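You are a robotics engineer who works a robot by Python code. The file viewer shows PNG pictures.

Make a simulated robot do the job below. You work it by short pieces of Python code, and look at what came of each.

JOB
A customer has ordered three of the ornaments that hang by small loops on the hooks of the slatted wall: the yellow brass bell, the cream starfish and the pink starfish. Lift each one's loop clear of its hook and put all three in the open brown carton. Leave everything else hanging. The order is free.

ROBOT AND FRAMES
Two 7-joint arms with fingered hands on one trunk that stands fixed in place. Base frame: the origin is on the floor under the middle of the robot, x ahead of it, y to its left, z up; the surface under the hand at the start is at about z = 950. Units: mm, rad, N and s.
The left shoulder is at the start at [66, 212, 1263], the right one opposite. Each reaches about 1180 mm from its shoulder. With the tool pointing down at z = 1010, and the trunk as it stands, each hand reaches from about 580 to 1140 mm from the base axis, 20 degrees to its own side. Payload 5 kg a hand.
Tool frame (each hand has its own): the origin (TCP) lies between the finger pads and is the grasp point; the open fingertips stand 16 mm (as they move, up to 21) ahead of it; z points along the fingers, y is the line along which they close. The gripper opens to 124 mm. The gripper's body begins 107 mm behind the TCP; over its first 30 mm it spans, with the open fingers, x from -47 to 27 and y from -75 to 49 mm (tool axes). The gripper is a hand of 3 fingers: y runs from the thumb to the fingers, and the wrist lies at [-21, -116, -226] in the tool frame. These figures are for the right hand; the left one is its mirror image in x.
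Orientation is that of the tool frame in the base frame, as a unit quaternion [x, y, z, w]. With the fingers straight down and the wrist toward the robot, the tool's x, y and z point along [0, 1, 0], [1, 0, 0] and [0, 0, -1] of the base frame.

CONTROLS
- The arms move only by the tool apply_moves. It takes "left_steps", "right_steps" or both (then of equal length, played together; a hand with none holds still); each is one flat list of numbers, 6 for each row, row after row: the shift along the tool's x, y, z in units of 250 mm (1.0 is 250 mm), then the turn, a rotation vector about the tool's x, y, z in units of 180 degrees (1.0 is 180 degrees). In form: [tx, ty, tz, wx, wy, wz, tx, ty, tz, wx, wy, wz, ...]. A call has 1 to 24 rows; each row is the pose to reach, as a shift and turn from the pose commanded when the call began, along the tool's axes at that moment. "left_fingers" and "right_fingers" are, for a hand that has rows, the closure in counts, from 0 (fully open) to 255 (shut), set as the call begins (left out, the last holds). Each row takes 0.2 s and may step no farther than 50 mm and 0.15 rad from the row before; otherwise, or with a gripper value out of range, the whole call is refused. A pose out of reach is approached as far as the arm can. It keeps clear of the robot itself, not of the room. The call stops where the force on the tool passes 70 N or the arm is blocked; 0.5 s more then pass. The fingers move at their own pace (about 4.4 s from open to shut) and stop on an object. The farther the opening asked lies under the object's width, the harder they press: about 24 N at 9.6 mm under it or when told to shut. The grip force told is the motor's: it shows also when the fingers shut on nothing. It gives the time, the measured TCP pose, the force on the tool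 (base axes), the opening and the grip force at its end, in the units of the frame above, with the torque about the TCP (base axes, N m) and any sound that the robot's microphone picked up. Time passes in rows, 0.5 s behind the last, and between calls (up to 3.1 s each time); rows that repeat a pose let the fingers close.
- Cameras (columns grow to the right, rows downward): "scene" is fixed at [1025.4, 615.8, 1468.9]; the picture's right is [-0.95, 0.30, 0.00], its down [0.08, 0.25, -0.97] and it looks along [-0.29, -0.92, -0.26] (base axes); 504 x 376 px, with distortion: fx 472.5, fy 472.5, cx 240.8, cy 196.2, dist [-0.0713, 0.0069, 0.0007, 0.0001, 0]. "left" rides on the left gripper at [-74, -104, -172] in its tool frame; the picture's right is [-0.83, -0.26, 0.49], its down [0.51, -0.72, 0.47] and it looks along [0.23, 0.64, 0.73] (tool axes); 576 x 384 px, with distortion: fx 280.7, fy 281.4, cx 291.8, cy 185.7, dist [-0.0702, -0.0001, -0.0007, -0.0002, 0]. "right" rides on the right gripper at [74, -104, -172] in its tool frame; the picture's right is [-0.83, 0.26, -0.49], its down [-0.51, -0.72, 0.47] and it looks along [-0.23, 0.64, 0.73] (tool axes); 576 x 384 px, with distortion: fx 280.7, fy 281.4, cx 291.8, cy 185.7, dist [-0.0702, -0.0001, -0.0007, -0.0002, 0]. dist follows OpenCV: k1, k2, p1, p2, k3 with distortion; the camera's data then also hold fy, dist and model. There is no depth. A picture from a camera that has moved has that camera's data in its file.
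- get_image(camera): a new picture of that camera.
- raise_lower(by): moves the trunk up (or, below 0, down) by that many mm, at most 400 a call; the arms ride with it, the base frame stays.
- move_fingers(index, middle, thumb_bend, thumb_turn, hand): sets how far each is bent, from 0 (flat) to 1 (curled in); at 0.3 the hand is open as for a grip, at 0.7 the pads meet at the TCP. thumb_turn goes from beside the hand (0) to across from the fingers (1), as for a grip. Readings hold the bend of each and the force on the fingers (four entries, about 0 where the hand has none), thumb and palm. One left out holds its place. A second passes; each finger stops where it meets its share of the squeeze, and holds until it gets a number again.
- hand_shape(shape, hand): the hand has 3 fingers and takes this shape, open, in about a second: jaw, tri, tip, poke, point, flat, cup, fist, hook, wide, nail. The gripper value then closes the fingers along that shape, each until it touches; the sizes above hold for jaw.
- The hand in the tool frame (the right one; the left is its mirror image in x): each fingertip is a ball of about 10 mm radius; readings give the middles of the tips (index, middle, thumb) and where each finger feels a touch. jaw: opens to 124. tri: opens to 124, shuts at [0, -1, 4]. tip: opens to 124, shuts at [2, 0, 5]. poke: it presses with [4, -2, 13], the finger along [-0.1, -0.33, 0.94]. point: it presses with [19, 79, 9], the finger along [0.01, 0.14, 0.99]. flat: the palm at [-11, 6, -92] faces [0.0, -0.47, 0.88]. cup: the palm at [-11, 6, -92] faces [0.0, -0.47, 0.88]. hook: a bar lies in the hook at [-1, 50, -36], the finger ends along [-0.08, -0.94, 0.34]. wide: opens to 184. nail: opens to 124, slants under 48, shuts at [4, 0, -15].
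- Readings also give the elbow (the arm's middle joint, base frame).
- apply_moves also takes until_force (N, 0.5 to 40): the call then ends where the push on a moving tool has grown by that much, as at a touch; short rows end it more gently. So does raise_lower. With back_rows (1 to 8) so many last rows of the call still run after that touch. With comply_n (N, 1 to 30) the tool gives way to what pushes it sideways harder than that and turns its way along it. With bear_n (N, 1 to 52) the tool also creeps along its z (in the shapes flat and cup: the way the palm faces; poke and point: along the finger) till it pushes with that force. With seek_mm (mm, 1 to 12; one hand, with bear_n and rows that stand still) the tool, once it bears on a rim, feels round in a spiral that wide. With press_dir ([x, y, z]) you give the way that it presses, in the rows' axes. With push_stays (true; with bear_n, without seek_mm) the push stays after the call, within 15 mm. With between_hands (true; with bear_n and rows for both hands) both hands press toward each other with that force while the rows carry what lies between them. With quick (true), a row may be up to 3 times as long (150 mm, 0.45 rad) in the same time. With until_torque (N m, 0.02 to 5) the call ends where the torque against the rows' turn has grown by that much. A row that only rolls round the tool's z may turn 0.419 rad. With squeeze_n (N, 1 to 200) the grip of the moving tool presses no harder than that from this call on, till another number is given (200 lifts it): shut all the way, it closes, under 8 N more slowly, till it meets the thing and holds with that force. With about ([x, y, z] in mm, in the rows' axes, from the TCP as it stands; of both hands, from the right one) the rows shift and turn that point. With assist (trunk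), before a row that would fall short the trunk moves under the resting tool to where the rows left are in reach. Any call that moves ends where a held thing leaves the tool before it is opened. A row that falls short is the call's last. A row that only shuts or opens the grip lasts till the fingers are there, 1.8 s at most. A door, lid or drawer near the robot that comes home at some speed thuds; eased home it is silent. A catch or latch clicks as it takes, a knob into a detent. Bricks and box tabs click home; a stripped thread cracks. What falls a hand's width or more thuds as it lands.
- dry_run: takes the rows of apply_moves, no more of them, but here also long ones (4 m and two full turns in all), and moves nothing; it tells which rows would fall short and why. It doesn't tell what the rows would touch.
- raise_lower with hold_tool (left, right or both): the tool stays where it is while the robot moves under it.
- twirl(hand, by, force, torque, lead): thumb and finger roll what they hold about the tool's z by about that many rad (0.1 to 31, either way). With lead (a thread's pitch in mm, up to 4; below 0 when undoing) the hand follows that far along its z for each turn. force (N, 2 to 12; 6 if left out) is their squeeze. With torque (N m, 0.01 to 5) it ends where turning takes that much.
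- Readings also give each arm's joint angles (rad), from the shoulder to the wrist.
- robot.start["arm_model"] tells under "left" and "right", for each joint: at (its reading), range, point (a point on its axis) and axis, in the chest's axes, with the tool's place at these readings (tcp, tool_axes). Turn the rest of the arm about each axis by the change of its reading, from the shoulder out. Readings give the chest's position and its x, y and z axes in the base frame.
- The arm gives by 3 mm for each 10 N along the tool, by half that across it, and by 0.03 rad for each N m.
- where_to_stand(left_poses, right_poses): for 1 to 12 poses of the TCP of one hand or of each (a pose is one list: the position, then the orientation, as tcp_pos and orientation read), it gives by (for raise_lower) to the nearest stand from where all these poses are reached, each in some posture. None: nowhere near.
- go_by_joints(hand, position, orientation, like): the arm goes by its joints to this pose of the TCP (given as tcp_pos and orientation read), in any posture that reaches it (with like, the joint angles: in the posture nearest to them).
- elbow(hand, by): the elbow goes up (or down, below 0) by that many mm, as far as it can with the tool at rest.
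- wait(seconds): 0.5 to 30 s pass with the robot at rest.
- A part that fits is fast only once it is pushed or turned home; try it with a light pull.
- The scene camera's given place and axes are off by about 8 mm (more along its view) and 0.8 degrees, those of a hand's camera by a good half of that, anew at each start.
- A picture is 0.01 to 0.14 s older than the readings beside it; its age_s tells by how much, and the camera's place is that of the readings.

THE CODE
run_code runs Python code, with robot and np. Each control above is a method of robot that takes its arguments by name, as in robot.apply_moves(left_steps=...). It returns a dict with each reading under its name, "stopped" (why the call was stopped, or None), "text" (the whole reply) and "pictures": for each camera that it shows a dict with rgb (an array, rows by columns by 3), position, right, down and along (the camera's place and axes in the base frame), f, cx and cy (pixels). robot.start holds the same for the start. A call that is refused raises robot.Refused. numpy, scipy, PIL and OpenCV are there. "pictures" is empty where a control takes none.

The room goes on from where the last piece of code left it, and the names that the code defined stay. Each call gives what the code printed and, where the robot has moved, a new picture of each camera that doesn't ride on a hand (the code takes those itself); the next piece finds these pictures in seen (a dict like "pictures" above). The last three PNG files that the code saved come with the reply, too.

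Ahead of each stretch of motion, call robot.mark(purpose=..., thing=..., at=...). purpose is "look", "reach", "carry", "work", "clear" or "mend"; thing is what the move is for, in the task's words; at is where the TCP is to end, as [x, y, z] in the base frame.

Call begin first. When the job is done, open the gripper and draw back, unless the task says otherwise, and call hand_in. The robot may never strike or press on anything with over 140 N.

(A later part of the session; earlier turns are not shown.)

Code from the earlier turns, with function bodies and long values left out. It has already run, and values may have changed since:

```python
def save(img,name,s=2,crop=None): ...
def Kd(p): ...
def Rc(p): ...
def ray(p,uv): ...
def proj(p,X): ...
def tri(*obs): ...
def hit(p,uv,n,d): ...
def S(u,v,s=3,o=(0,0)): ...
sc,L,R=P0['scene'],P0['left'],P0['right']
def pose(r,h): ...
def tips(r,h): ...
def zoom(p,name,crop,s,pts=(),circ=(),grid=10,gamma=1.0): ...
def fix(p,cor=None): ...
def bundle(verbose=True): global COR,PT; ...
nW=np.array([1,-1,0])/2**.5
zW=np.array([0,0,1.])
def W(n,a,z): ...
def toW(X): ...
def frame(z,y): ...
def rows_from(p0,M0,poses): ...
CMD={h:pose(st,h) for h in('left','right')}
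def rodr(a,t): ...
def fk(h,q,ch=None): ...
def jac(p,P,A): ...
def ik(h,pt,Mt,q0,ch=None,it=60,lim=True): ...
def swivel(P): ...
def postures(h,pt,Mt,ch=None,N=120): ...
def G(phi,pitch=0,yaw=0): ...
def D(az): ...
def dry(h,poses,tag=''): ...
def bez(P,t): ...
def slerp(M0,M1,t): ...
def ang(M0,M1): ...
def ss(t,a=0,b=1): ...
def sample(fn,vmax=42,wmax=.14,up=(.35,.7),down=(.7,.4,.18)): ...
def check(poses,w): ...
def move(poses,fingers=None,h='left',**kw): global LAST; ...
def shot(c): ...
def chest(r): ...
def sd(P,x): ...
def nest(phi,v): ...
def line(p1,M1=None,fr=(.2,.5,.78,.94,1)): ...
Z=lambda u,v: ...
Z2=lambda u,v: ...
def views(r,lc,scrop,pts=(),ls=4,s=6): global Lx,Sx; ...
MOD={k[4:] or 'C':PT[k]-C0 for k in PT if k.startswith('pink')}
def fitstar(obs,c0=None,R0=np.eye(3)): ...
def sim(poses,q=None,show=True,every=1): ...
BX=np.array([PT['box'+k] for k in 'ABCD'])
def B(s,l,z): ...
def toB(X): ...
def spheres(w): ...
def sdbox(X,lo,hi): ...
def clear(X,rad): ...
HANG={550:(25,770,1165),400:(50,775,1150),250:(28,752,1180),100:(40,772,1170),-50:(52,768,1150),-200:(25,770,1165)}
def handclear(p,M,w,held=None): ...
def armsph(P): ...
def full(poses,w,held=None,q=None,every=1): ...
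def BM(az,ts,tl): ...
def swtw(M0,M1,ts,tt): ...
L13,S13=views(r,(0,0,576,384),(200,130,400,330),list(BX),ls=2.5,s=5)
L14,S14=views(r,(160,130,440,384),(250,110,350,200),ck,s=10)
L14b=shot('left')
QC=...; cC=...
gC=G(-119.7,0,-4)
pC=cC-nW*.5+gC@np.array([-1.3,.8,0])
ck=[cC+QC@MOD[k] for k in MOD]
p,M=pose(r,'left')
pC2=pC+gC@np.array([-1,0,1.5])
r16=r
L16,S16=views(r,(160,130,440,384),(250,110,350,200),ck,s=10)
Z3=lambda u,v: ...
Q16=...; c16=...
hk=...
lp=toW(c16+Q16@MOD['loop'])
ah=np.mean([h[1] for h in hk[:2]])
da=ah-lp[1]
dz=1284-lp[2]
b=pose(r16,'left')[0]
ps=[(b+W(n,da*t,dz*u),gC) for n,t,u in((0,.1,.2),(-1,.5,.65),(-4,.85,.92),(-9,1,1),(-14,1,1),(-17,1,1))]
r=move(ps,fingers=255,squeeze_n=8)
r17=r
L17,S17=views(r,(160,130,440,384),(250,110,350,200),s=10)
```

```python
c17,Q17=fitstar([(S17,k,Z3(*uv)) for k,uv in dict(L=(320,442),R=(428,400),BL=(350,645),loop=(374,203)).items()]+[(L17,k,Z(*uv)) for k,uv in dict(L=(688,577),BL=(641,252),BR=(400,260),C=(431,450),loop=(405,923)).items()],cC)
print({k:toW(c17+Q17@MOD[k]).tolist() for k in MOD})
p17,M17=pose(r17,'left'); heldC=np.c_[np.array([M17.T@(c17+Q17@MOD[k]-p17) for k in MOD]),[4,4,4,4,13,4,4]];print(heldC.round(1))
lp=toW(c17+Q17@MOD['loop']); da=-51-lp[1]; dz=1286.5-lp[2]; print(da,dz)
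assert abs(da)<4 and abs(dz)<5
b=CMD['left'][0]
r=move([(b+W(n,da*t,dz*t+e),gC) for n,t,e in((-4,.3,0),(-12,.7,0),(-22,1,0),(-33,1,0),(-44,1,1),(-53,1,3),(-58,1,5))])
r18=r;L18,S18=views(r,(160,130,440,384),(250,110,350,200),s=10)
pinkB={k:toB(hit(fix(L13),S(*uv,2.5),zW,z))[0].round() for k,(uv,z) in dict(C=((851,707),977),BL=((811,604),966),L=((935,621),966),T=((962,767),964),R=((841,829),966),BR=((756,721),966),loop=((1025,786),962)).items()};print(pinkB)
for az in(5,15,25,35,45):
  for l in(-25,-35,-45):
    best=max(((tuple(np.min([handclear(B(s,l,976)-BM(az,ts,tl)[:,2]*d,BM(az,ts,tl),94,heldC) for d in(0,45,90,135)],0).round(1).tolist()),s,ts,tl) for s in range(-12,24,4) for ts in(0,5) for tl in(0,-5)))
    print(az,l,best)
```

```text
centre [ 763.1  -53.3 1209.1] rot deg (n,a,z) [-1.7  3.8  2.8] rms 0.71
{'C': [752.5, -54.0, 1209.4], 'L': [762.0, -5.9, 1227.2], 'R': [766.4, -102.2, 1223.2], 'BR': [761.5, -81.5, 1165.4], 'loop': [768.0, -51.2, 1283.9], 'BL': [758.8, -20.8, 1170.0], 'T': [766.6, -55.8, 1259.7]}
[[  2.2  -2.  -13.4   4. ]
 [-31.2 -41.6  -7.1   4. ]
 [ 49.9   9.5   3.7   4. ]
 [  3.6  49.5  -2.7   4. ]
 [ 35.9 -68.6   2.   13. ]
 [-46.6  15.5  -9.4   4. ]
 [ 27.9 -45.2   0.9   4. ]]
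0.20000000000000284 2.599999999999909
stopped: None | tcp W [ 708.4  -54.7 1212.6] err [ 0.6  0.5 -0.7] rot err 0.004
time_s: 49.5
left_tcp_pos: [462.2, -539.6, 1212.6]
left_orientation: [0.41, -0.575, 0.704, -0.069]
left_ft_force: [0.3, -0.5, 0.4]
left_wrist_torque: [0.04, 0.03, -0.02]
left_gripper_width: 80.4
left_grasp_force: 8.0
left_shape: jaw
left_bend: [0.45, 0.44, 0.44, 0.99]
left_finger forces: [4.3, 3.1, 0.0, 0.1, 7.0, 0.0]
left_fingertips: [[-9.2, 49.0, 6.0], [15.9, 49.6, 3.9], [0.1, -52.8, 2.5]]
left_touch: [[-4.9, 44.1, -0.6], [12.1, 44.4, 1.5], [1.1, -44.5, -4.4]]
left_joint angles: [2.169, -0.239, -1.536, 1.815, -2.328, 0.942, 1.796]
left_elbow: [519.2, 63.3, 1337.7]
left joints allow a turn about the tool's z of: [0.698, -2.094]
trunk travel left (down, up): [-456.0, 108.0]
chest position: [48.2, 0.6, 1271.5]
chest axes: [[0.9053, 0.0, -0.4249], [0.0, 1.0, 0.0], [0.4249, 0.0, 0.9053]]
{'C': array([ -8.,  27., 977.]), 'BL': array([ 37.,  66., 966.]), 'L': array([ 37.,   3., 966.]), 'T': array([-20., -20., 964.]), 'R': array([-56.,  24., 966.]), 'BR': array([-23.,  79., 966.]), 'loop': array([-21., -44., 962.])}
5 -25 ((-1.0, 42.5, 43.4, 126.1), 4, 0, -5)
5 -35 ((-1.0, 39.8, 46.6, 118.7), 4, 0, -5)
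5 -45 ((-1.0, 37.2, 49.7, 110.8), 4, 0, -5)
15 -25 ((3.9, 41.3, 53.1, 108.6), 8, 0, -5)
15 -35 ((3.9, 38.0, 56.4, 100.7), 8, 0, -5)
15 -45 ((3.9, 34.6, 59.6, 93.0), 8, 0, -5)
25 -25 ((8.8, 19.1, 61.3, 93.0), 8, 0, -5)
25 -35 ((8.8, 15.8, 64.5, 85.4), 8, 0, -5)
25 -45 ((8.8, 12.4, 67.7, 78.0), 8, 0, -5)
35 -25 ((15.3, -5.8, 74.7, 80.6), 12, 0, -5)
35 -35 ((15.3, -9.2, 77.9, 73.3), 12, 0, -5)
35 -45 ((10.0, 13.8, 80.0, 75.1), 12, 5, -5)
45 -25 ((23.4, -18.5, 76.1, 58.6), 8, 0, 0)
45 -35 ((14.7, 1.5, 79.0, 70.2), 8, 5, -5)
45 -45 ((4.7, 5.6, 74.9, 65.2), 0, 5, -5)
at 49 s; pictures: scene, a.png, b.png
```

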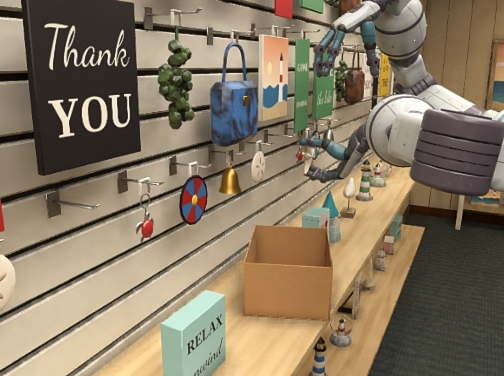

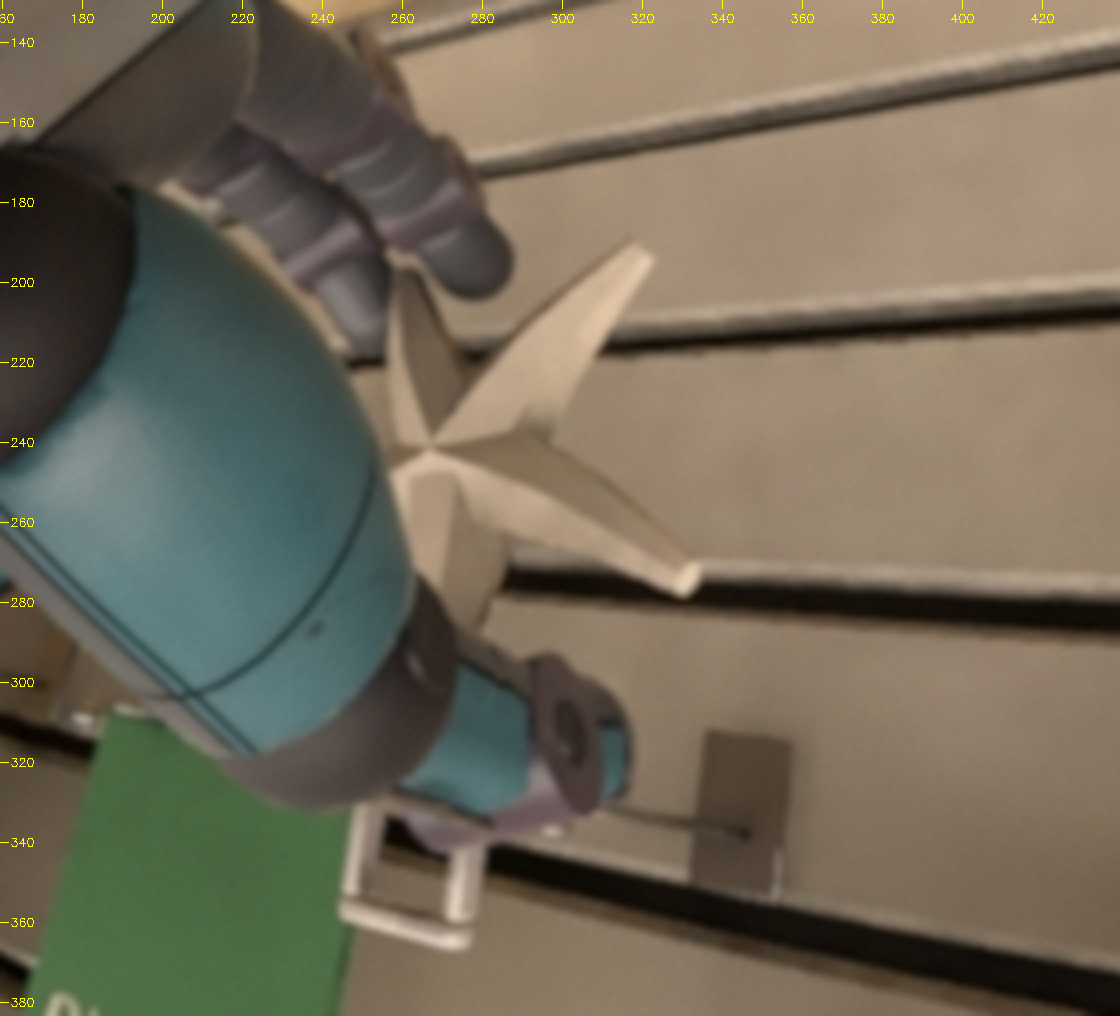

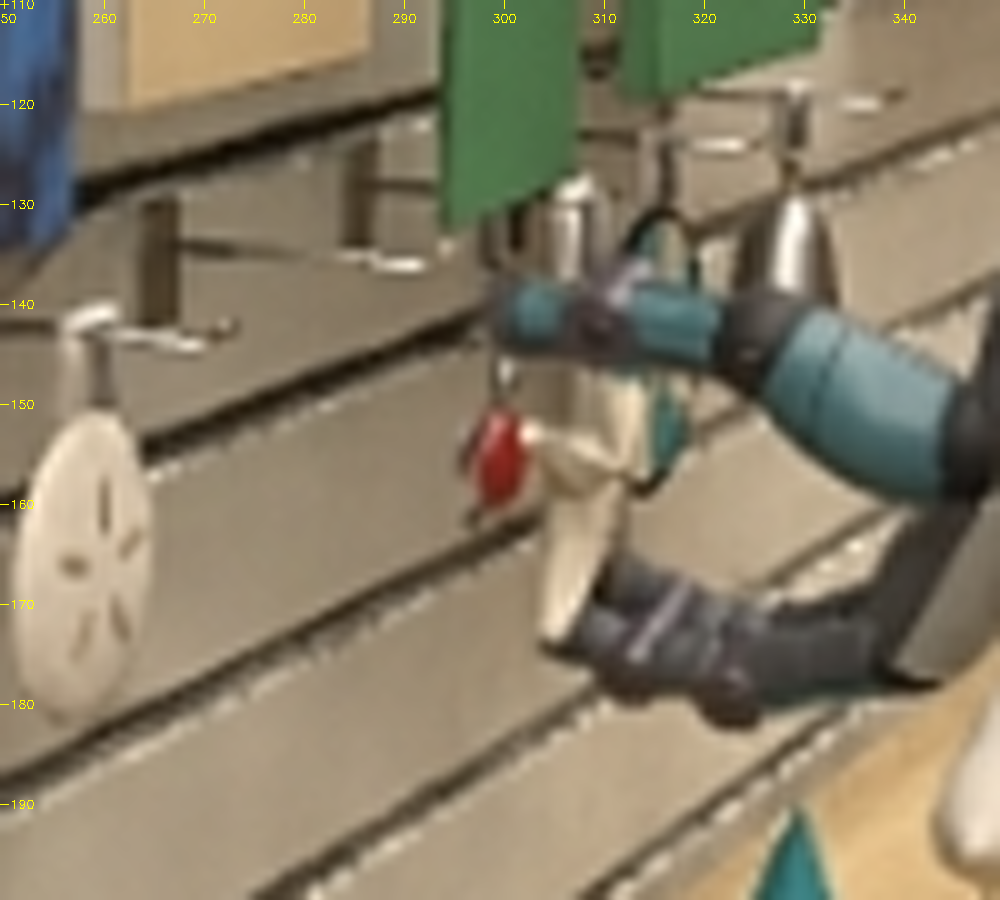

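```python
HANG.pop(-50,None)
Mt=BM(40,17,-3);pt=B(10,-14,1112);Mb=BM(40,7,-3);pb=B(14,-28,986)
p0,M0=CMD['left']
path4=sample(lambda t:(bez([p0,W(650,-45,1225),W(640,130,1220),pt+[0,0,90],pt],t),swtw(M0,Mt,1-np.cos(np.clip((t-.1)/.85,0,1)*np.pi/2),np.clip((t-.05)/.9,0,1))),vmax=42,wmax=.14)
q=full(path4,82,heldC)
dn=[(pt+(pb-pt)*t,slerp(Mt,Mb,t)) for t in(.2,.4,.6,.8,1)]
q=full(dn,94,heldC,q)
dry('left',path4+[dn[-1]]);print(len(path4))
```

```text
1 [ 696.  -50. 1216.] hand [158.  21.  58. 102.] arm [226. 229. 275. 160.] [ 2.18 -0.22 -1.53  1.85 -2.33  0.95  1.8 ] ez 1340 
2 [ 689.  -44. 1217.] hand [151.  29.  60. 108.] arm [236. 236. 283. 166.] [ 2.21 -0.2  -1.55  1.87 -2.31  0.95  1.73] ez 1356 
3 [ 680.  -32. 1218.] hand [131.  41.  68. 118.] arm [248. 246. 295. 176.] [ 2.26 -0.17 -1.58  1.91 -2.28  0.93  1.64] ez 1380 
4 [ 673.  -16. 1219.] hand [111.  50.  69. 129.] arm [259. 255. 308. 187.] [ 2.32 -0.14 -1.61  1.94 -2.24  0.92  1.53] ez 1404 
5 [ 667.    2. 1219.] hand [ 93.  56.  71. 130.] arm [270. 263. 320. 197.] [ 2.38 -0.11 -1.64  1.96 -2.2   0.91  1.42] ez 1429 
6 [ 662.   21. 1218.] hand [ 80.  60.  72. 133.] arm [281. 269. 333. 207.] [ 2.43 -0.09 -1.68  1.98 -2.15  0.9   1.31] ez 1454 
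7 [ 658.   42. 1217.] hand [ 76.  65.  79. 139.] arm [292. 272. 344. 214.] [ 2.49 -0.07 -1.72  1.99 -2.1   0.9   1.19] ez 1478 
8 [ 656.   62. 1215.] hand [ 71.  69.  93. 147.] arm [299. 274. 354. 218.] [ 2.54 -0.05 -1.75  1.99 -2.04  0.89  1.06] ez 1500 
9 [ 654.   82. 1213.] hand [ 72.  69. 111. 157.] arm [304. 274. 363. 220.] [ 2.59 -0.04 -1.79  1.99 -1.98  0.9   0.92] ez 1520 
10 [ 653.  101. 1209.] hand [ 76.  68. 118. 154.] arm [309. 272. 369. 220.] [ 2.64 -0.04 -1.82  1.98 -1.92  0.91  0.78] ez 1537 
11 [ 653.  120. 1205.] hand [ 81.  68. 126. 147.] arm [312. 269. 373. 218.] [ 2.68 -0.04 -1.86  1.96 -1.86  0.93  0.64] ez 1551 
12 [ 653.  136. 1201.] hand [ 87.  70. 137. 138.] arm [313. 263. 374. 214.] [ 2.71 -0.05 -1.89  1.94 -1.8   0.95  0.5 ] ez 1563 
13 [ 654.  152. 1195.] hand [ 90.  73. 144. 128.] arm [314. 256. 373. 208.] [ 2.74 -0.07 -1.91  1.92 -1.74  0.98  0.36] ez 1571 
14 [ 655.  166. 1188.] hand [ 86.  73. 138. 117.] arm [312. 246. 369. 199.] [ 2.76 -0.09 -1.94  1.89 -1.69  1.02  0.22] ez 1577 
15 [ 656.  178. 1181.] hand [ 83.  67. 134. 106.] arm [308. 236. 363. 188.] [ 2.78 -0.12 -1.96  1.86 -1.65  1.07  0.09] ez 1580 
16 [ 657.  188. 1173.] hand [ 80.  61. 132.  97.] arm [303. 223. 353. 176.] [ 2.79 -0.15 -1.98  1.82 -1.6   1.11 -0.04] ez 1581 
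17 [ 658.  196. 1163.] hand [ 76.  56. 130.  91.] arm [295. 210. 342. 162.] [ 2.79 -0.19 -2.    1.78 -1.57  1.16 -0.17] ez 1579 
18 [ 659.  203. 1152.] hand [ 66.  52. 130.  92.] arm [286. 196. 327. 148.] [ 2.79 -0.23 -2.02  1.73 -1.54  1.22 -0.3 ] ez 1574 
19 [ 660.  208. 1140.] hand [ 53.  48. 130.  94.] arm [274. 180. 310. 134.] [ 2.78 -0.27 -2.04  1.69 -1.51  1.27 -0.43] ez 1567 
20 [ 661.  210. 1131.] hand [ 44.  37. 131.  90.] arm [264. 169. 297. 124.] [ 2.77 -0.3  -2.05  1.65 -1.49  1.3  -0.52] ez 1560 
21 [ 661.  211. 1119.] hand [ 36.  35. 130.  97.] arm [252. 166. 286. 126.] [ 2.76 -0.32 -2.07  1.64 -1.5   1.3  -0.52] ez 1554 
22 [ 661.  211. 1112.] hand [ 31.  35. 128. 102.] arm [246. 165. 280. 128.] [ 2.75 -0.32 -2.08  1.65 -1.5   1.3  -0.51] ez 1551 
1 [ 663.  209. 1087.] hand [ 24.  31. 124. 115.] arm [224. 156. 259. 133.] [ 2.72 -0.34 -2.09  1.62 -1.5   1.29 -0.53] ez 1535 
2 [ 664.  206. 1062.] hand [ 24.  28. 117. 130.] arm [203. 147. 239. 140.] [ 2.68 -0.36 -2.11  1.6  -1.49  1.29 -0.54] ez 1519 
3 [ 666.  204. 1036.] hand [ 23.  37. 102. 146.] arm [181. 138. 218. 145.] [ 2.64 -0.38 -2.13  1.57 -1.48  1.29 -0.56] ez 1501 
4 [ 668.  202. 1011.] hand [ 21.  44.  91. 164.] arm [159. 131. 198. 150.] [ 2.59 -0.4  -2.15  1.54 -1.48  1.29 -0.58] ez 1482 
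5 [670. 199. 986.] hand [ 20.  36.  84. 183.] arm [135. 125. 178. 162.] [ 2.51 -0.4  -2.14  1.5  -1.51  1.33 -0.6 ] ez 1453 
 every row is in reach
22
at 49 s; pictures: scene
```

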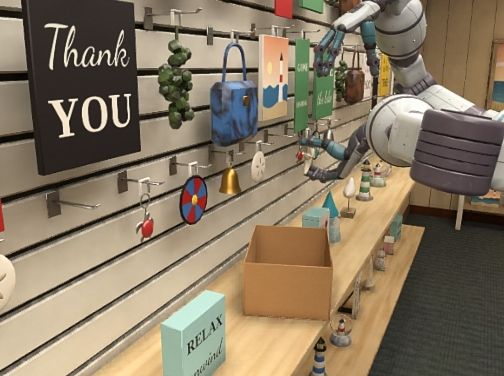

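```python
r=move(path4)
r19=r;L19,S19=views(r,(0,0,576,384),(200,100,400,330),list(BX),ls=2.5,s=5)
q=full(dn,94,heldC)
```

```text
stopped: None | tcp W [ 661.5  210.5 1113.9] err [ 0.4 -0.8  1.9] rot err 0.004
time_s: 54.5
left_tcp_pos: [616.6, -318.9, 1113.9]
left_orientation: [0.422, 0.894, -0.028, 0.149]
left_ft_force: [-0.7, 0.1, -0.6]
left_wrist_torque: [0.03, 0.01, 0.02]
left_gripper_width: 80.5
left_grasp_force: 8.3
left_shape: jaw
left_bend: [0.45, 0.44, 0.44, 0.99]
left_finger forces: [5.3, 4.0, 0.0, 0.1, 7.4, 0.0]
left_fingertips: [[-8.6, 49.7, 4.7], [15.9, 49.6, 3.9], [0.1, -52.8, 2.5]]
left_touch: [[-4.0, 44.4, -0.5], [11.7, 44.7, 2.5], [1.0, -46.7, -3.6]]
left_joint angles: [2.299, -0.169, -1.703, 1.648, -1.948, 1.799, -0.59]
left_elbow: [515.5, 97.3, 1389.8]
left joints allow a turn about the tool's z of: [2.094, -4.014]
trunk travel left (down, up): [-456.0, 108.0]
chest position: [48.2, 0.6, 1271.3]
chest axes: [[0.9051, 0.0, -0.4251], [0.0, 1.0, 0.0], [0.4251, 0.0, 0.9051]]
1 [ 663.  209. 1087.] hand [ 24.  31. 124. 115.] arm [190. 152. 243. 158.] [ 2.27 -0.19 -1.73  1.62 -1.94  1.79 -0.6 ] ez 1375 
2 [ 664.  206. 1062.] hand [ 24.  28. 117. 130.] arm [170. 144. 224. 167.] [ 2.24 -0.2  -1.75  1.6  -1.94  1.78 -0.61] ez 1360 
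3 [ 666.  204. 1036.] hand [ 23.  37. 102. 146.] arm [149. 138. 205. 178.] [ 2.21 -0.22 -1.77  1.57 -1.94  1.76 -0.63] ez 1345 
4 [ 668.  202. 1011.] hand [ 21.  44.  91. 164.] arm [129. 135. 187. 190.] [ 2.17 -0.23 -1.79  1.54 -1.93  1.75 -0.64] ez 1330 
5 [670. 199. 986.] hand [ 20.  36.  84. 183.] arm [108. 132. 168. 204.] [ 2.14 -0.25 -1.81  1.5  -1.93  1.74 -0.66] ez 1314
at 55 s; pictures: scene, a.png, b.png
```

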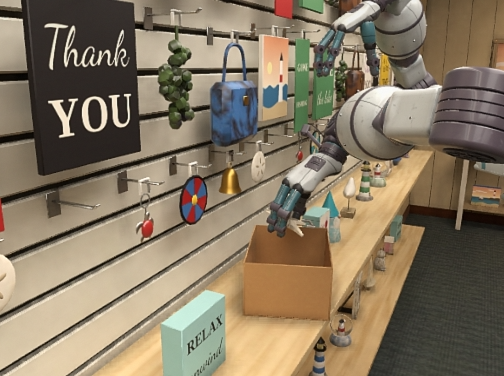

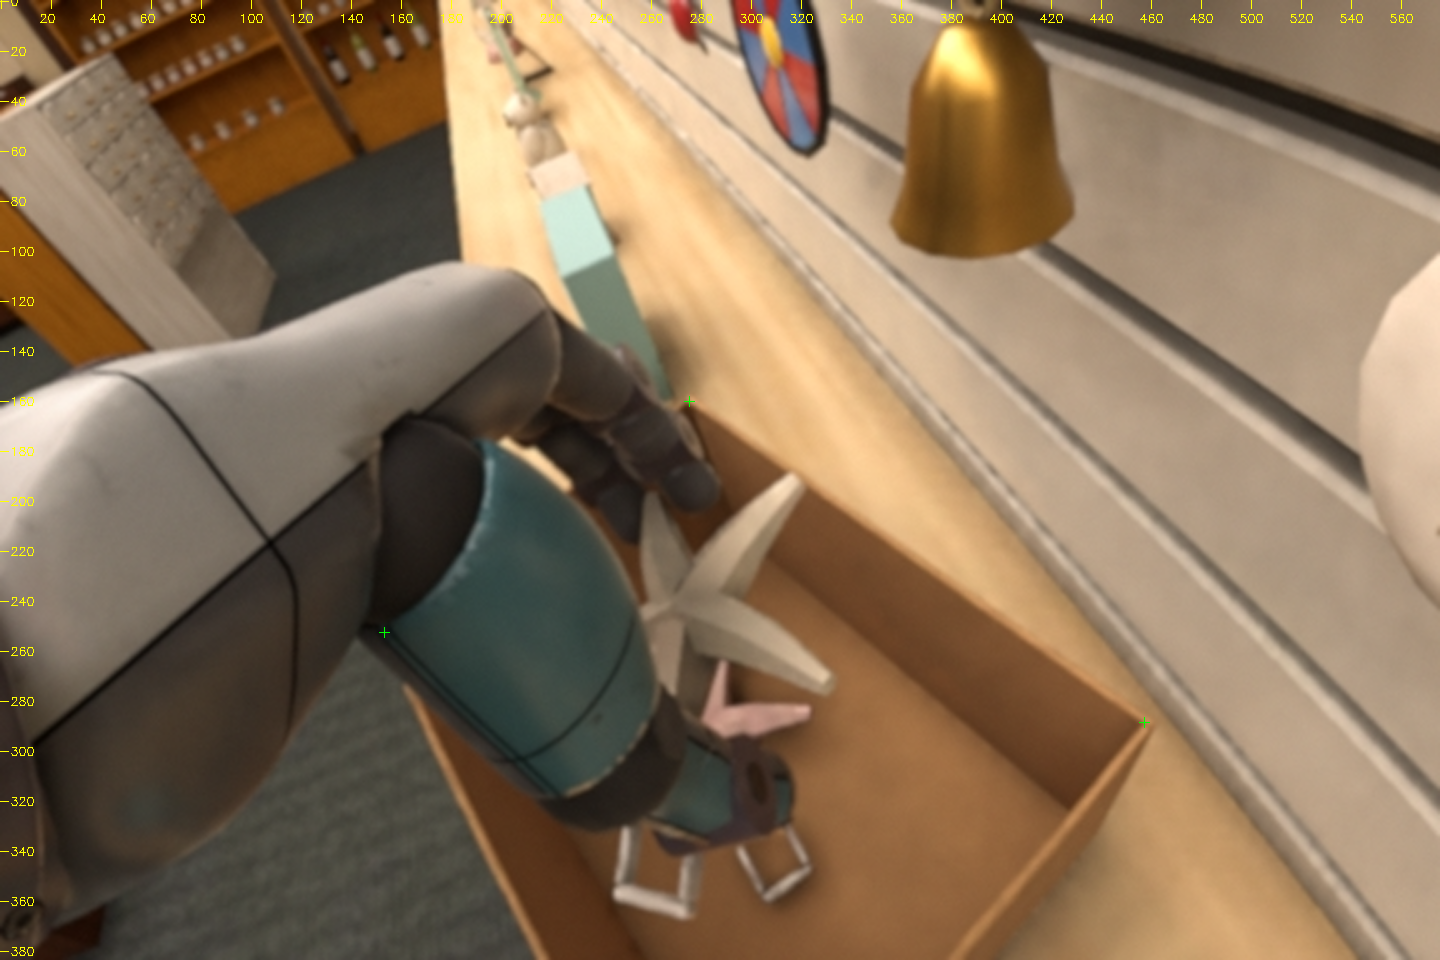

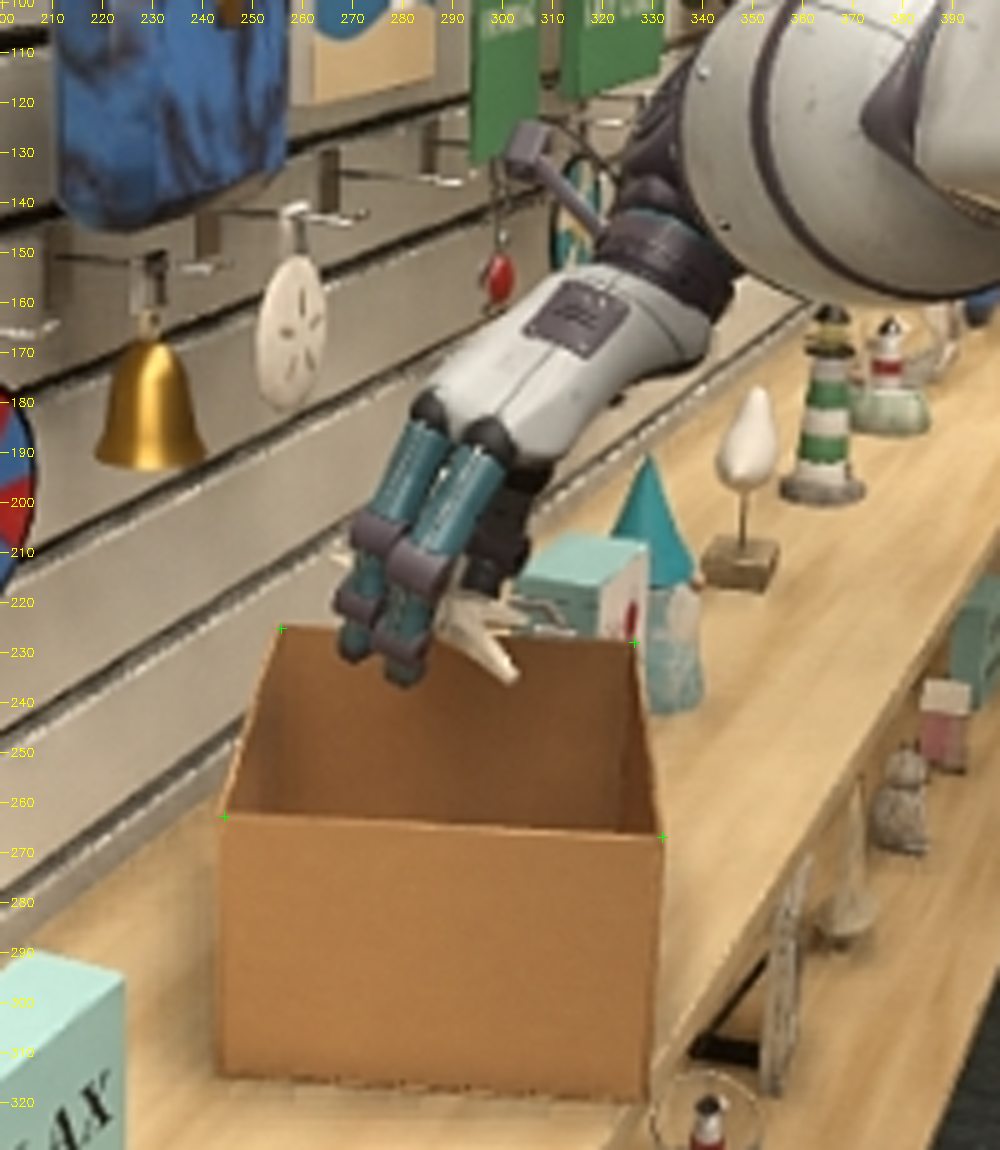

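```python
r=move([(pt+(pb-pt)*t,slerp(Mt,Mb,t)) for t in(.07,.22,.42,.62,.78,.87,.9)])
assert not r['stopped'] and np.linalg.norm(r['left_ft_force'])<2.5
Mb2=BM(40,3,-3);pb2=B(16,-31,981)
r=move(line(pb2,Mb2,fr=(.25,.5,.7,.85,1)),until_force=1.5)
r20=r;L20,S20=views(r,(0,0,576,384),(200,100,400,330),list(BX),ls=2.5,s=5)
print(handclear(*pose(r,'left'),96))
```

```text
stopped: None | tcp W [668.9 201.3 998.1] err [ 0.1  0.7 -0.5] rot err 0.007
time_s: 56.5
left_tcp_pos: [615.3, -330.6, 998.1]
left_orientation: [0.421, 0.904, -0.029, 0.069]
left_ft_force: [0.5, -0.5, 0.0]
left_wrist_torque: [0.0, 0.03, 0.02]
left_gripper_width: 79.0
left_grasp_force: 8.0
left_shape: jaw
left_bend: [0.45, 0.44, 0.45, 0.99]
left_finger forces: [5.2, 4.1, 0.1, 0.0, 8.0, 0.0]
left_fingertips: [[-8.5, 49.3, 5.1], [15.3, 49.7, 5.4], [-0.7, -51.9, 3.0]]
left_touch: [[-4.5, 44.0, 0.7], [10.3, 43.5, 2.5], [1.2, -45.2, -4.2]]
left_joint angles: [2.065, -0.222, -1.714, 1.52, -2.037, 1.834, -0.693]
left_elbow: [526.0, 73.1, 1283.9]
left joints allow a turn about the tool's z of: [1.92, -4.014]
trunk travel left (down, up): [-456.0, 108.0]
chest position: [48.6, 0.7, 1271.1]
chest axes: [[0.9049, 0.0, -0.4256], [0.0, 1.0, -0.0001], [0.4256, 0.0001, 0.9049]]
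stopped: stopped in row 5 (left hand): the force on the tool changed by as much as was asked; the commanded pose now lies on the row's line, as far along as the tool got | tcp W [671.9 198.4 986.9] err [-0.6  1.1  5.9] rot err 0.024
time_s: 57.9
left_tcp_pos: [615.4, -334.8, 986.9]
left_orientation: [0.422, 0.906, -0.027, 0.038]
left_ft_force: [-0.2, 0.5, 0.2]
left_wrist_torque: [0.02, 0.02, -0.01]
left_gripper_width: 80.8
left_grasp_force: 7.4
left_shape: jaw
left_bend: [0.45, 0.44, 0.43, 0.99]
left_finger forces: [5.2, 4.2, 0.1, 0.1, 8.2, 0.0]
left_fingertips: [[-8.5, 49.3, 5.1], [15.0, 49.6, 5.0], [0.3, -53.2, 3.2]]
left_touch: [[-5.1, 43.5, 0.4], [10.5, 43.9, 1.9], [1.2, -45.0, -4.2]]
left_joint angles: [2.049, -0.241, -1.716, 1.464, -2.005, 1.833, -0.742]
left_elbow: [521.4, 61.4, 1272.6]
left joints allow a turn about the tool's z of: [2.094, -1.222]
trunk travel left (down, up): [-455.0, 109.0]
chest position: [48.5, 0.7, 1271.0]
chest axes: [[0.9049, 0.0, -0.4256], [0.0, 1.0, -0.0001], [0.4256, 0.0001, 0.9049]]
stopped in row 5 (left hand): the force on the tool changed by as much as was asked; the commanded pose now lies on the row's line, as far along as the tool got
[ 18.925  25.712 105.98  176.931]
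at 58 s; pictures: scene, a.png, b.png
```

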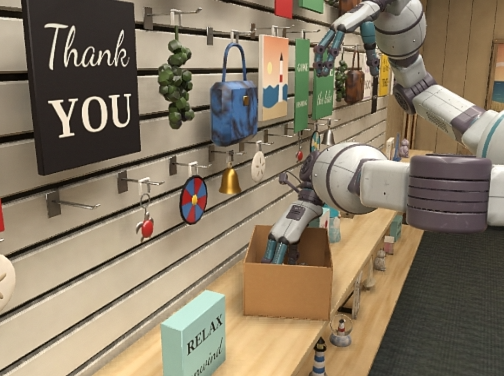

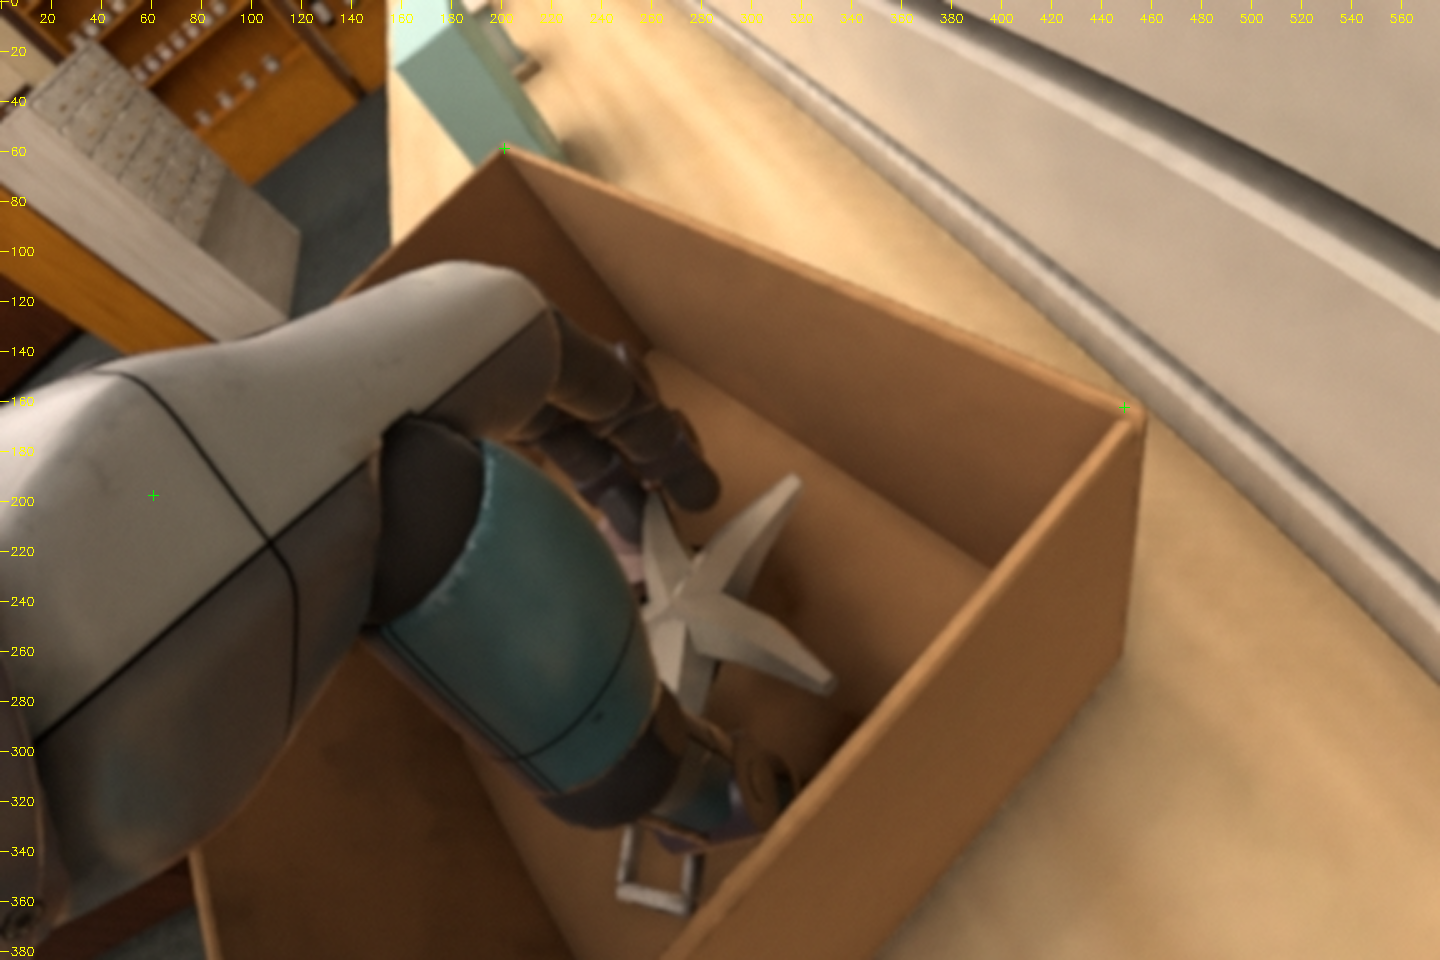

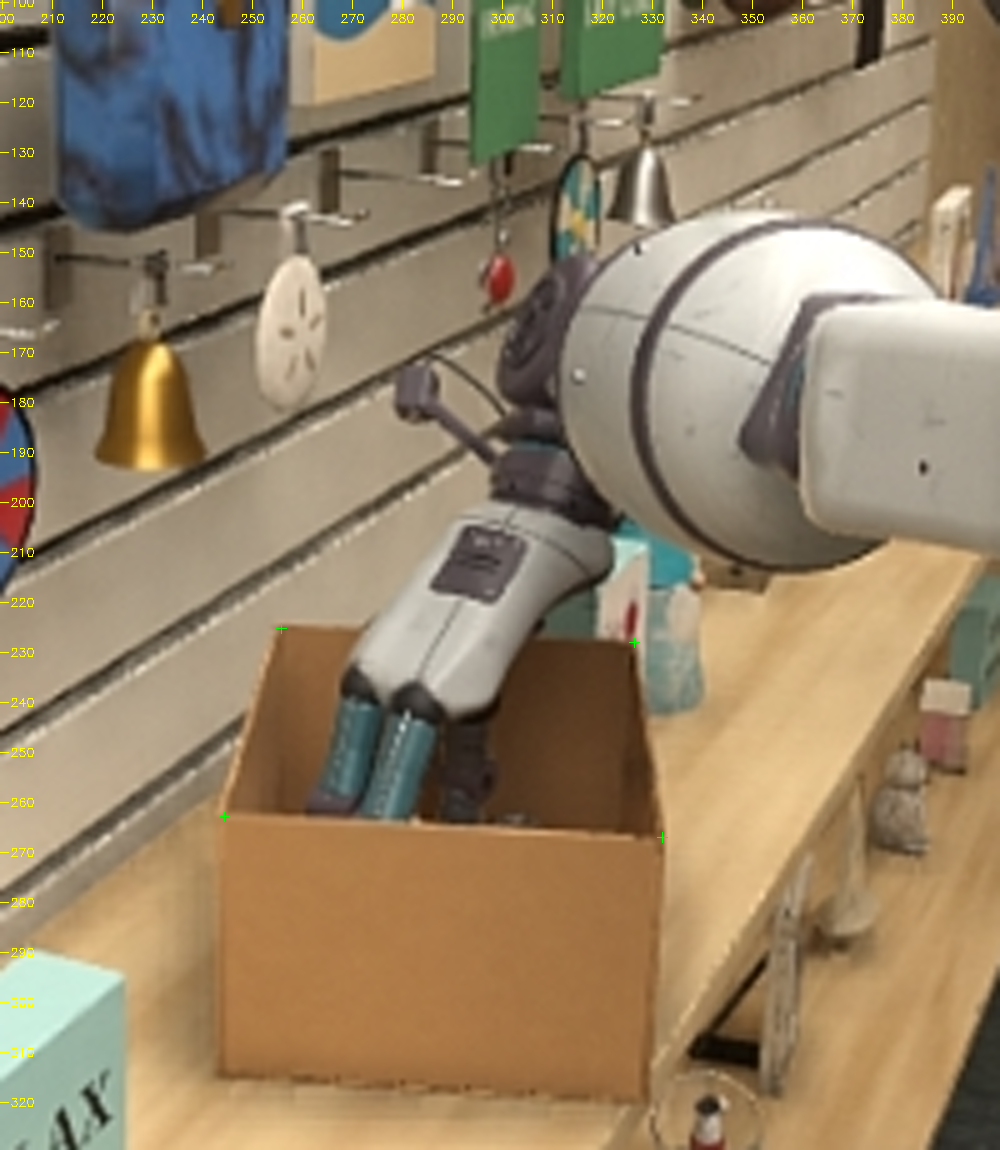

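```python
p0,M0=CMD['left'];Mt2=BM(40,21,-2);pt2=B(8,-10,1112)
up=[(p0+(pt2-p0)*t,slerp(M0,Mt2,min(1,t*1.25))) for t in(0,0,0,0,.05,.2,.44,.72,1)]
full(up[3:],96)
robot.mark(purpose='clear',thing='cream starfish',at=pt2.round().tolist())
r=move(up,fingers=58)
r21=r;L21,S21=views(r,(0,0,576,384),(200,100,400,330),list(BX),ls=2.5,s=5)
print('bell top',toW(tri((fix(sc),(229.6,167.3)),(fix(L19),S(977,22,2.5)))[0]))
```

```text
1 [672. 198. 987.] hand [ 19.  26. 106. 177.] arm [ 96. 124. 166. 205.] [ 2.05 -0.24 -1.72  1.46 -2.    1.83 -0.74] ez 1275 
2 [671. 199. 993.] hand [ 20.  29. 110. 173.] arm [101. 126. 170. 202.] [ 2.06 -0.24 -1.71  1.48 -2.01  1.84 -0.73] ez 1279 
3 [ 669.  202. 1012.] hand [ 23.  41. 123. 162.] arm [116. 133. 182. 194.] [ 2.08 -0.22 -1.7   1.53 -2.03  1.84 -0.69] ez 1291 
4 [ 666.  205. 1042.] hand [ 27.  39. 128. 147.] arm [138. 146. 202. 185.] [ 2.12 -0.2  -1.69  1.59 -2.07  1.86 -0.64] ez 1309 
5 [ 662.  210. 1077.] hand [ 34.  45. 132. 136.] arm [164. 163. 225. 178.] [ 2.17 -0.18 -1.68  1.66 -2.11  1.88 -0.58] ez 1331 
6 [ 658.  214. 1112.] hand [ 52.  48. 144. 116.] arm [192. 171. 253. 166.] [ 2.21 -0.16 -1.65  1.69 -2.1   1.9  -0.58] ez 1351 
stopped: None | tcp W [ 659.1  214.9 1113.9] err [1.3 0.5 1.9] rot err 0.013
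time_s: 61.0
left_tcp_pos: [618.0, -314.1, 1113.9]
left_orientation: [0.42, 0.89, -0.018, 0.176]
left_ft_force: [0.0, -0.6, 0.0]
left_wrist_torque: [-0.03, -0.01, 0.0]
left_gripper_width: 94.8
left_grasp_force: 0.1
left_shape: jaw
left_bend: [0.39, 0.39, 0.4, 0.98]
left_finger forces: [0.0, 0.0, 0.1, 0.0, 0.0, 0.0]
left_fingertips: [[-6.8, 58.2, 5.6], [15.3, 58.3, 5.6], [-0.4, -59.7, 3.5]]
left_joint angles: [2.217, -0.159, -1.651, 1.682, -2.08, 1.892, -0.588]
left_elbow: [524.5, 102.5, 1356.0]
left joints allow a turn about the tool's z of: [2.094, -4.538]
trunk travel left (down, up): [-455.0, 109.0]
chest position: [47.8, 0.7, 1271.0]
chest axes: [[0.905, -0.0001, -0.4253], [0.0, 1.0, -0.0002], [0.4253, 0.0002, 0.905]]
bell top [ 782.4  248.3 1234.2]
at 61 s; pictures: scene, a.png, b.png
```

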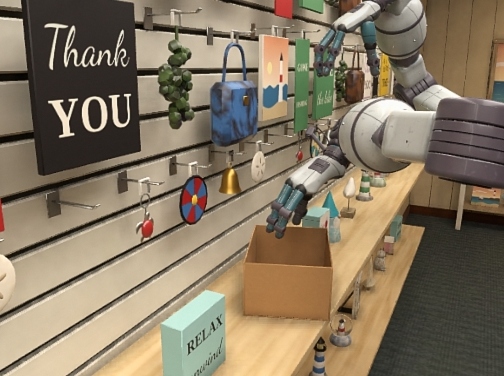

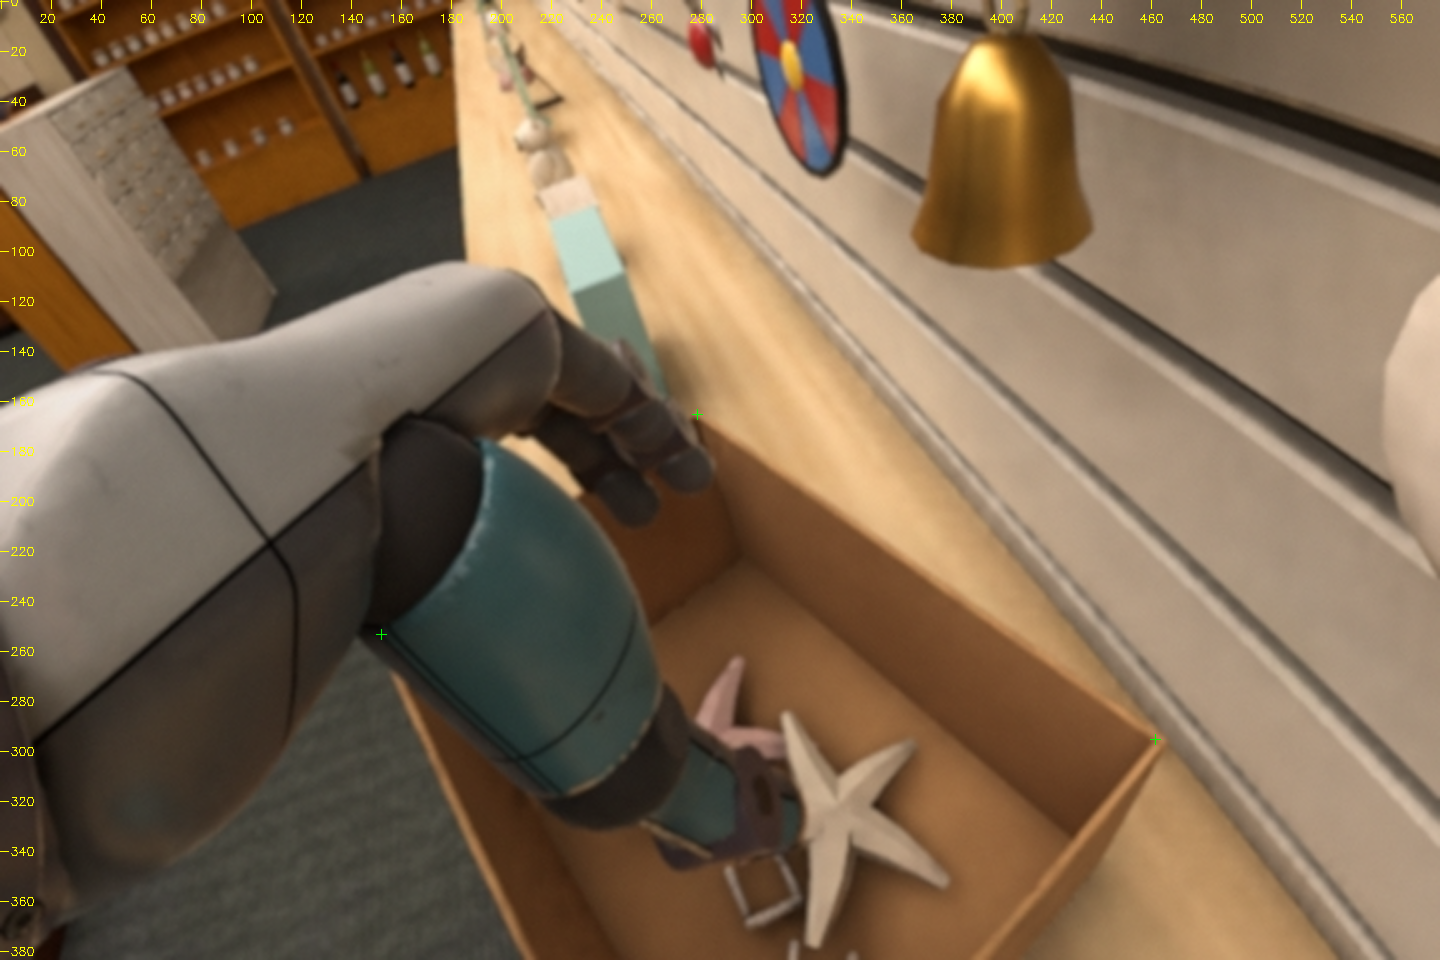

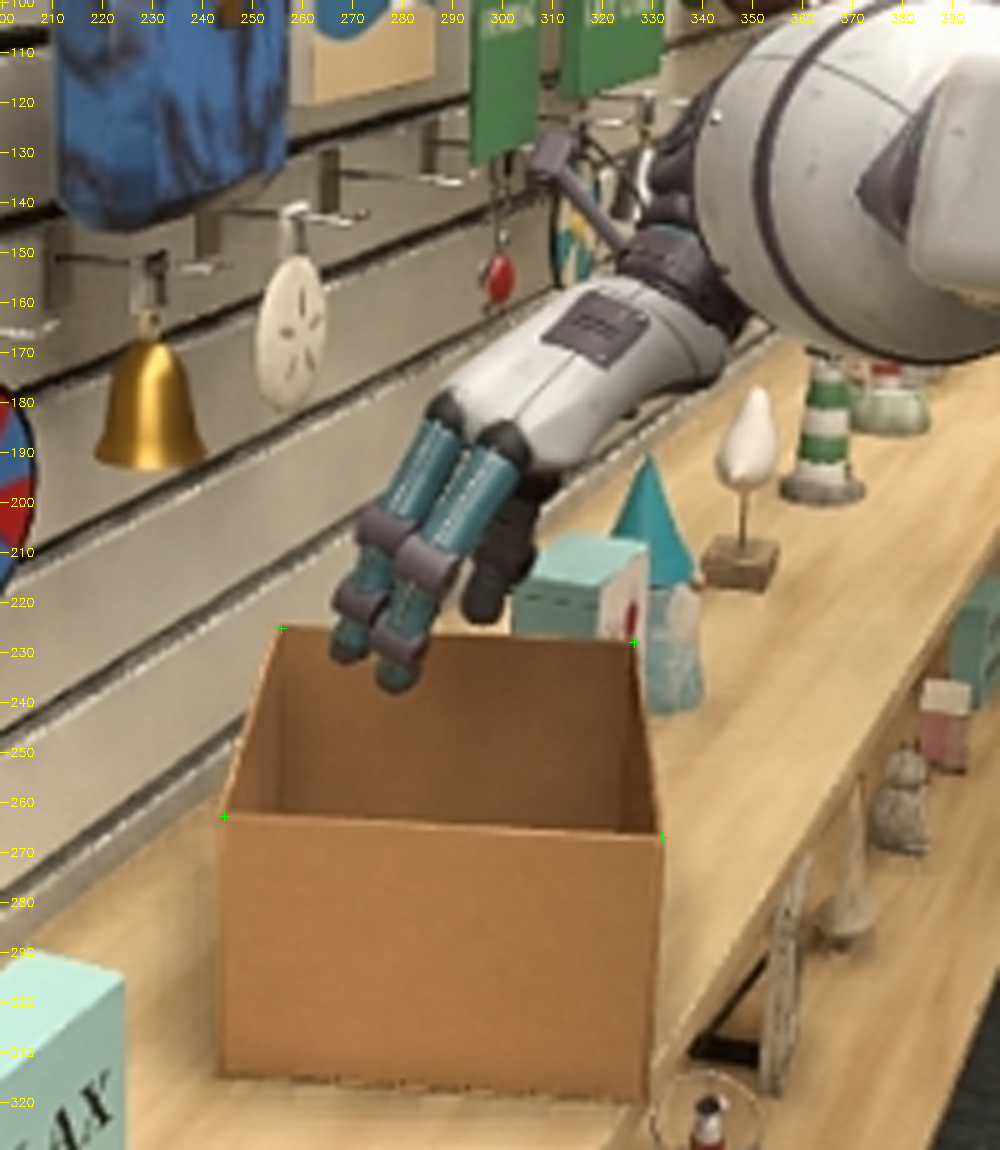

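```python
def fitbell(pairs,c0=(781,251)):
    # each pair: left and right silhouette point at about one height; the axis lies on the bisecting vertical plane
    A=[];b=[]
    for p,u1,u2 in pairs:
        o,v1=ray(fix(p),u1);_,v2=ray(fix(p),u2);d=v1[:2]/np.linalg.norm(v1[:2])+v2[:2]/np.linalg.norm(v2[:2]);d/=np.linalg.norm(d);n=np.array([-d[1],d[0]]);A.append(n);b.append(n@o[:2])
    c=np.linalg.lstsq(np.array(A),np.array(b),rcond=None)[0]
    for p,u1,u2 in pairs:
        out=[]
        for u in(u1,u2):
            o,v=ray(fix(p),u);t=(c-o[:2])@v[:2]/(v[:2]@v[:2]);X=o+v*t;out.append((round(np.linalg.norm(X[:2]-c),1),round(X[2],1)))
        print(p['cam'],np.array(out).tolist())
    return np.r_[c,0]
Y=lambda u,v:S(u,v,2.5)
bp=[(sc,(218.4,190.3),(241,190.3)),(sc,(221.3,180),(238,180)),(L21,Y(911,236),Y(1094,228)),(L21,Y(928,170),Y(1076,168)),(L21,Y(937,102),Y(1072,92)),(L19,Y(890,222),Y(1075,208)),(R,S(134,535,14,(225,90)),S(425,690,14,(225,90)))]
cB=fitbell(bp);print(toW(cB))
gB=G(0,25,-8);pB=cB+zW*1211-nW*1.5;preB=pB+W(-62,5,5)
p0,M0=CMD['left']
path5=sample(lambda t:(bez([p0,p0+[0,0,60],preB+W(-55,0,0),preB],t),slerp(M0,gB,min(1,t/.85))),vmax=35,wmax=.13)
q=full(path5,90);full([(pB,gB)],90,q=q);dry('left',path5+[(pB,gB)])
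zoom(fix(sc),'b.png',(195,100,275,200),10,pts=[W(n,251,z) for n in(735,750) for z in(1300,1320,1340)],gamma=.8)
```

```text
scene [[25.3, 1183.9], [25.4, 1183.6]]
scene [[18.5, 1207.5], [18.7, 1207.3]]
left [[25.2, 1181.0], [26.0, 1180.7]]
left [[19.4, 1200.5], [19.8, 1197.9]]
left [[16.3, 1218.7], [17.3, 1217.8]]
left [[25.5, 1182.4], [25.3, 1181.5]]
right [[25.5, 1177.5], [23.6, 1182.2]]
[782.5 250.1   0. ]
1 [ 658.  215. 1120.] hand [ 59.  56. 149. 118.] arm [199. 179. 261. 169.] [ 2.22 -0.14 -1.65  1.71 -2.11  1.88 -0.55] ez 1357 
2 [ 658.  216. 1135.] hand [ 71.  71. 155. 109.] arm [208. 194. 276. 179.] [ 2.23 -0.11 -1.63  1.76 -2.15  1.85 -0.5 ] ez 1361 
3 [ 660.  221. 1155.] hand [ 87.  71. 168. 103.] arm [218. 213. 296. 196.] [ 2.23 -0.06 -1.62  1.83 -2.22  1.81 -0.44] ez 1364 
4 [ 663.  228. 1173.] hand [ 96.  65. 182. 107.] arm [223. 229. 312. 215.] [ 2.23 -0.02 -1.61  1.88 -2.29  1.77 -0.38] ez 1364 
5 [ 669.  236. 1188.] hand [104.  60. 198. 118.] arm [223. 242. 324. 234.] [ 2.22  0.02 -1.61  1.92 -2.38  1.72 -0.32] ez 1361 
6 [ 677.  243. 1201.] hand [110.  53. 211. 133.] arm [218. 249. 325. 252.] [ 2.21  0.05 -1.62  1.95 -2.48  1.67 -0.26] ez 1355 
7 [ 689.  250. 1210.] hand [115.  45. 218. 147.] arm [207. 252. 314. 266.] [ 2.19  0.08 -1.64  1.96 -2.6   1.61 -0.19] ez 1344 
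8 [ 700.  253. 1214.] hand [118.  37. 215. 154.] arm [196. 248. 305. 272.] [ 2.17  0.08 -1.65  1.95 -2.67  1.58 -0.15] ez 1336 
9 [ 713.  255. 1216.] hand [120.  30. 215. 149.] arm [193. 236. 303. 264.] [ 2.17  0.07 -1.64  1.91 -2.67  1.56 -0.16] ez 1336 
10 [ 719.  255. 1216.] hand [121.  27. 215. 147.] arm [192. 231. 301. 261.] [ 2.17  0.06 -1.64  1.89 -2.67  1.55 -0.17] ez 1336 
1 [ 781.  250. 1211.] hand [131.   5. 223. 132.] arm [171. 175. 284. 227.] [ 2.15 -0.02 -1.65  1.71 -2.67  1.46 -0.2 ] ez 1328 
 every row is in reach
at 61 s; pictures: scene, b.png
```

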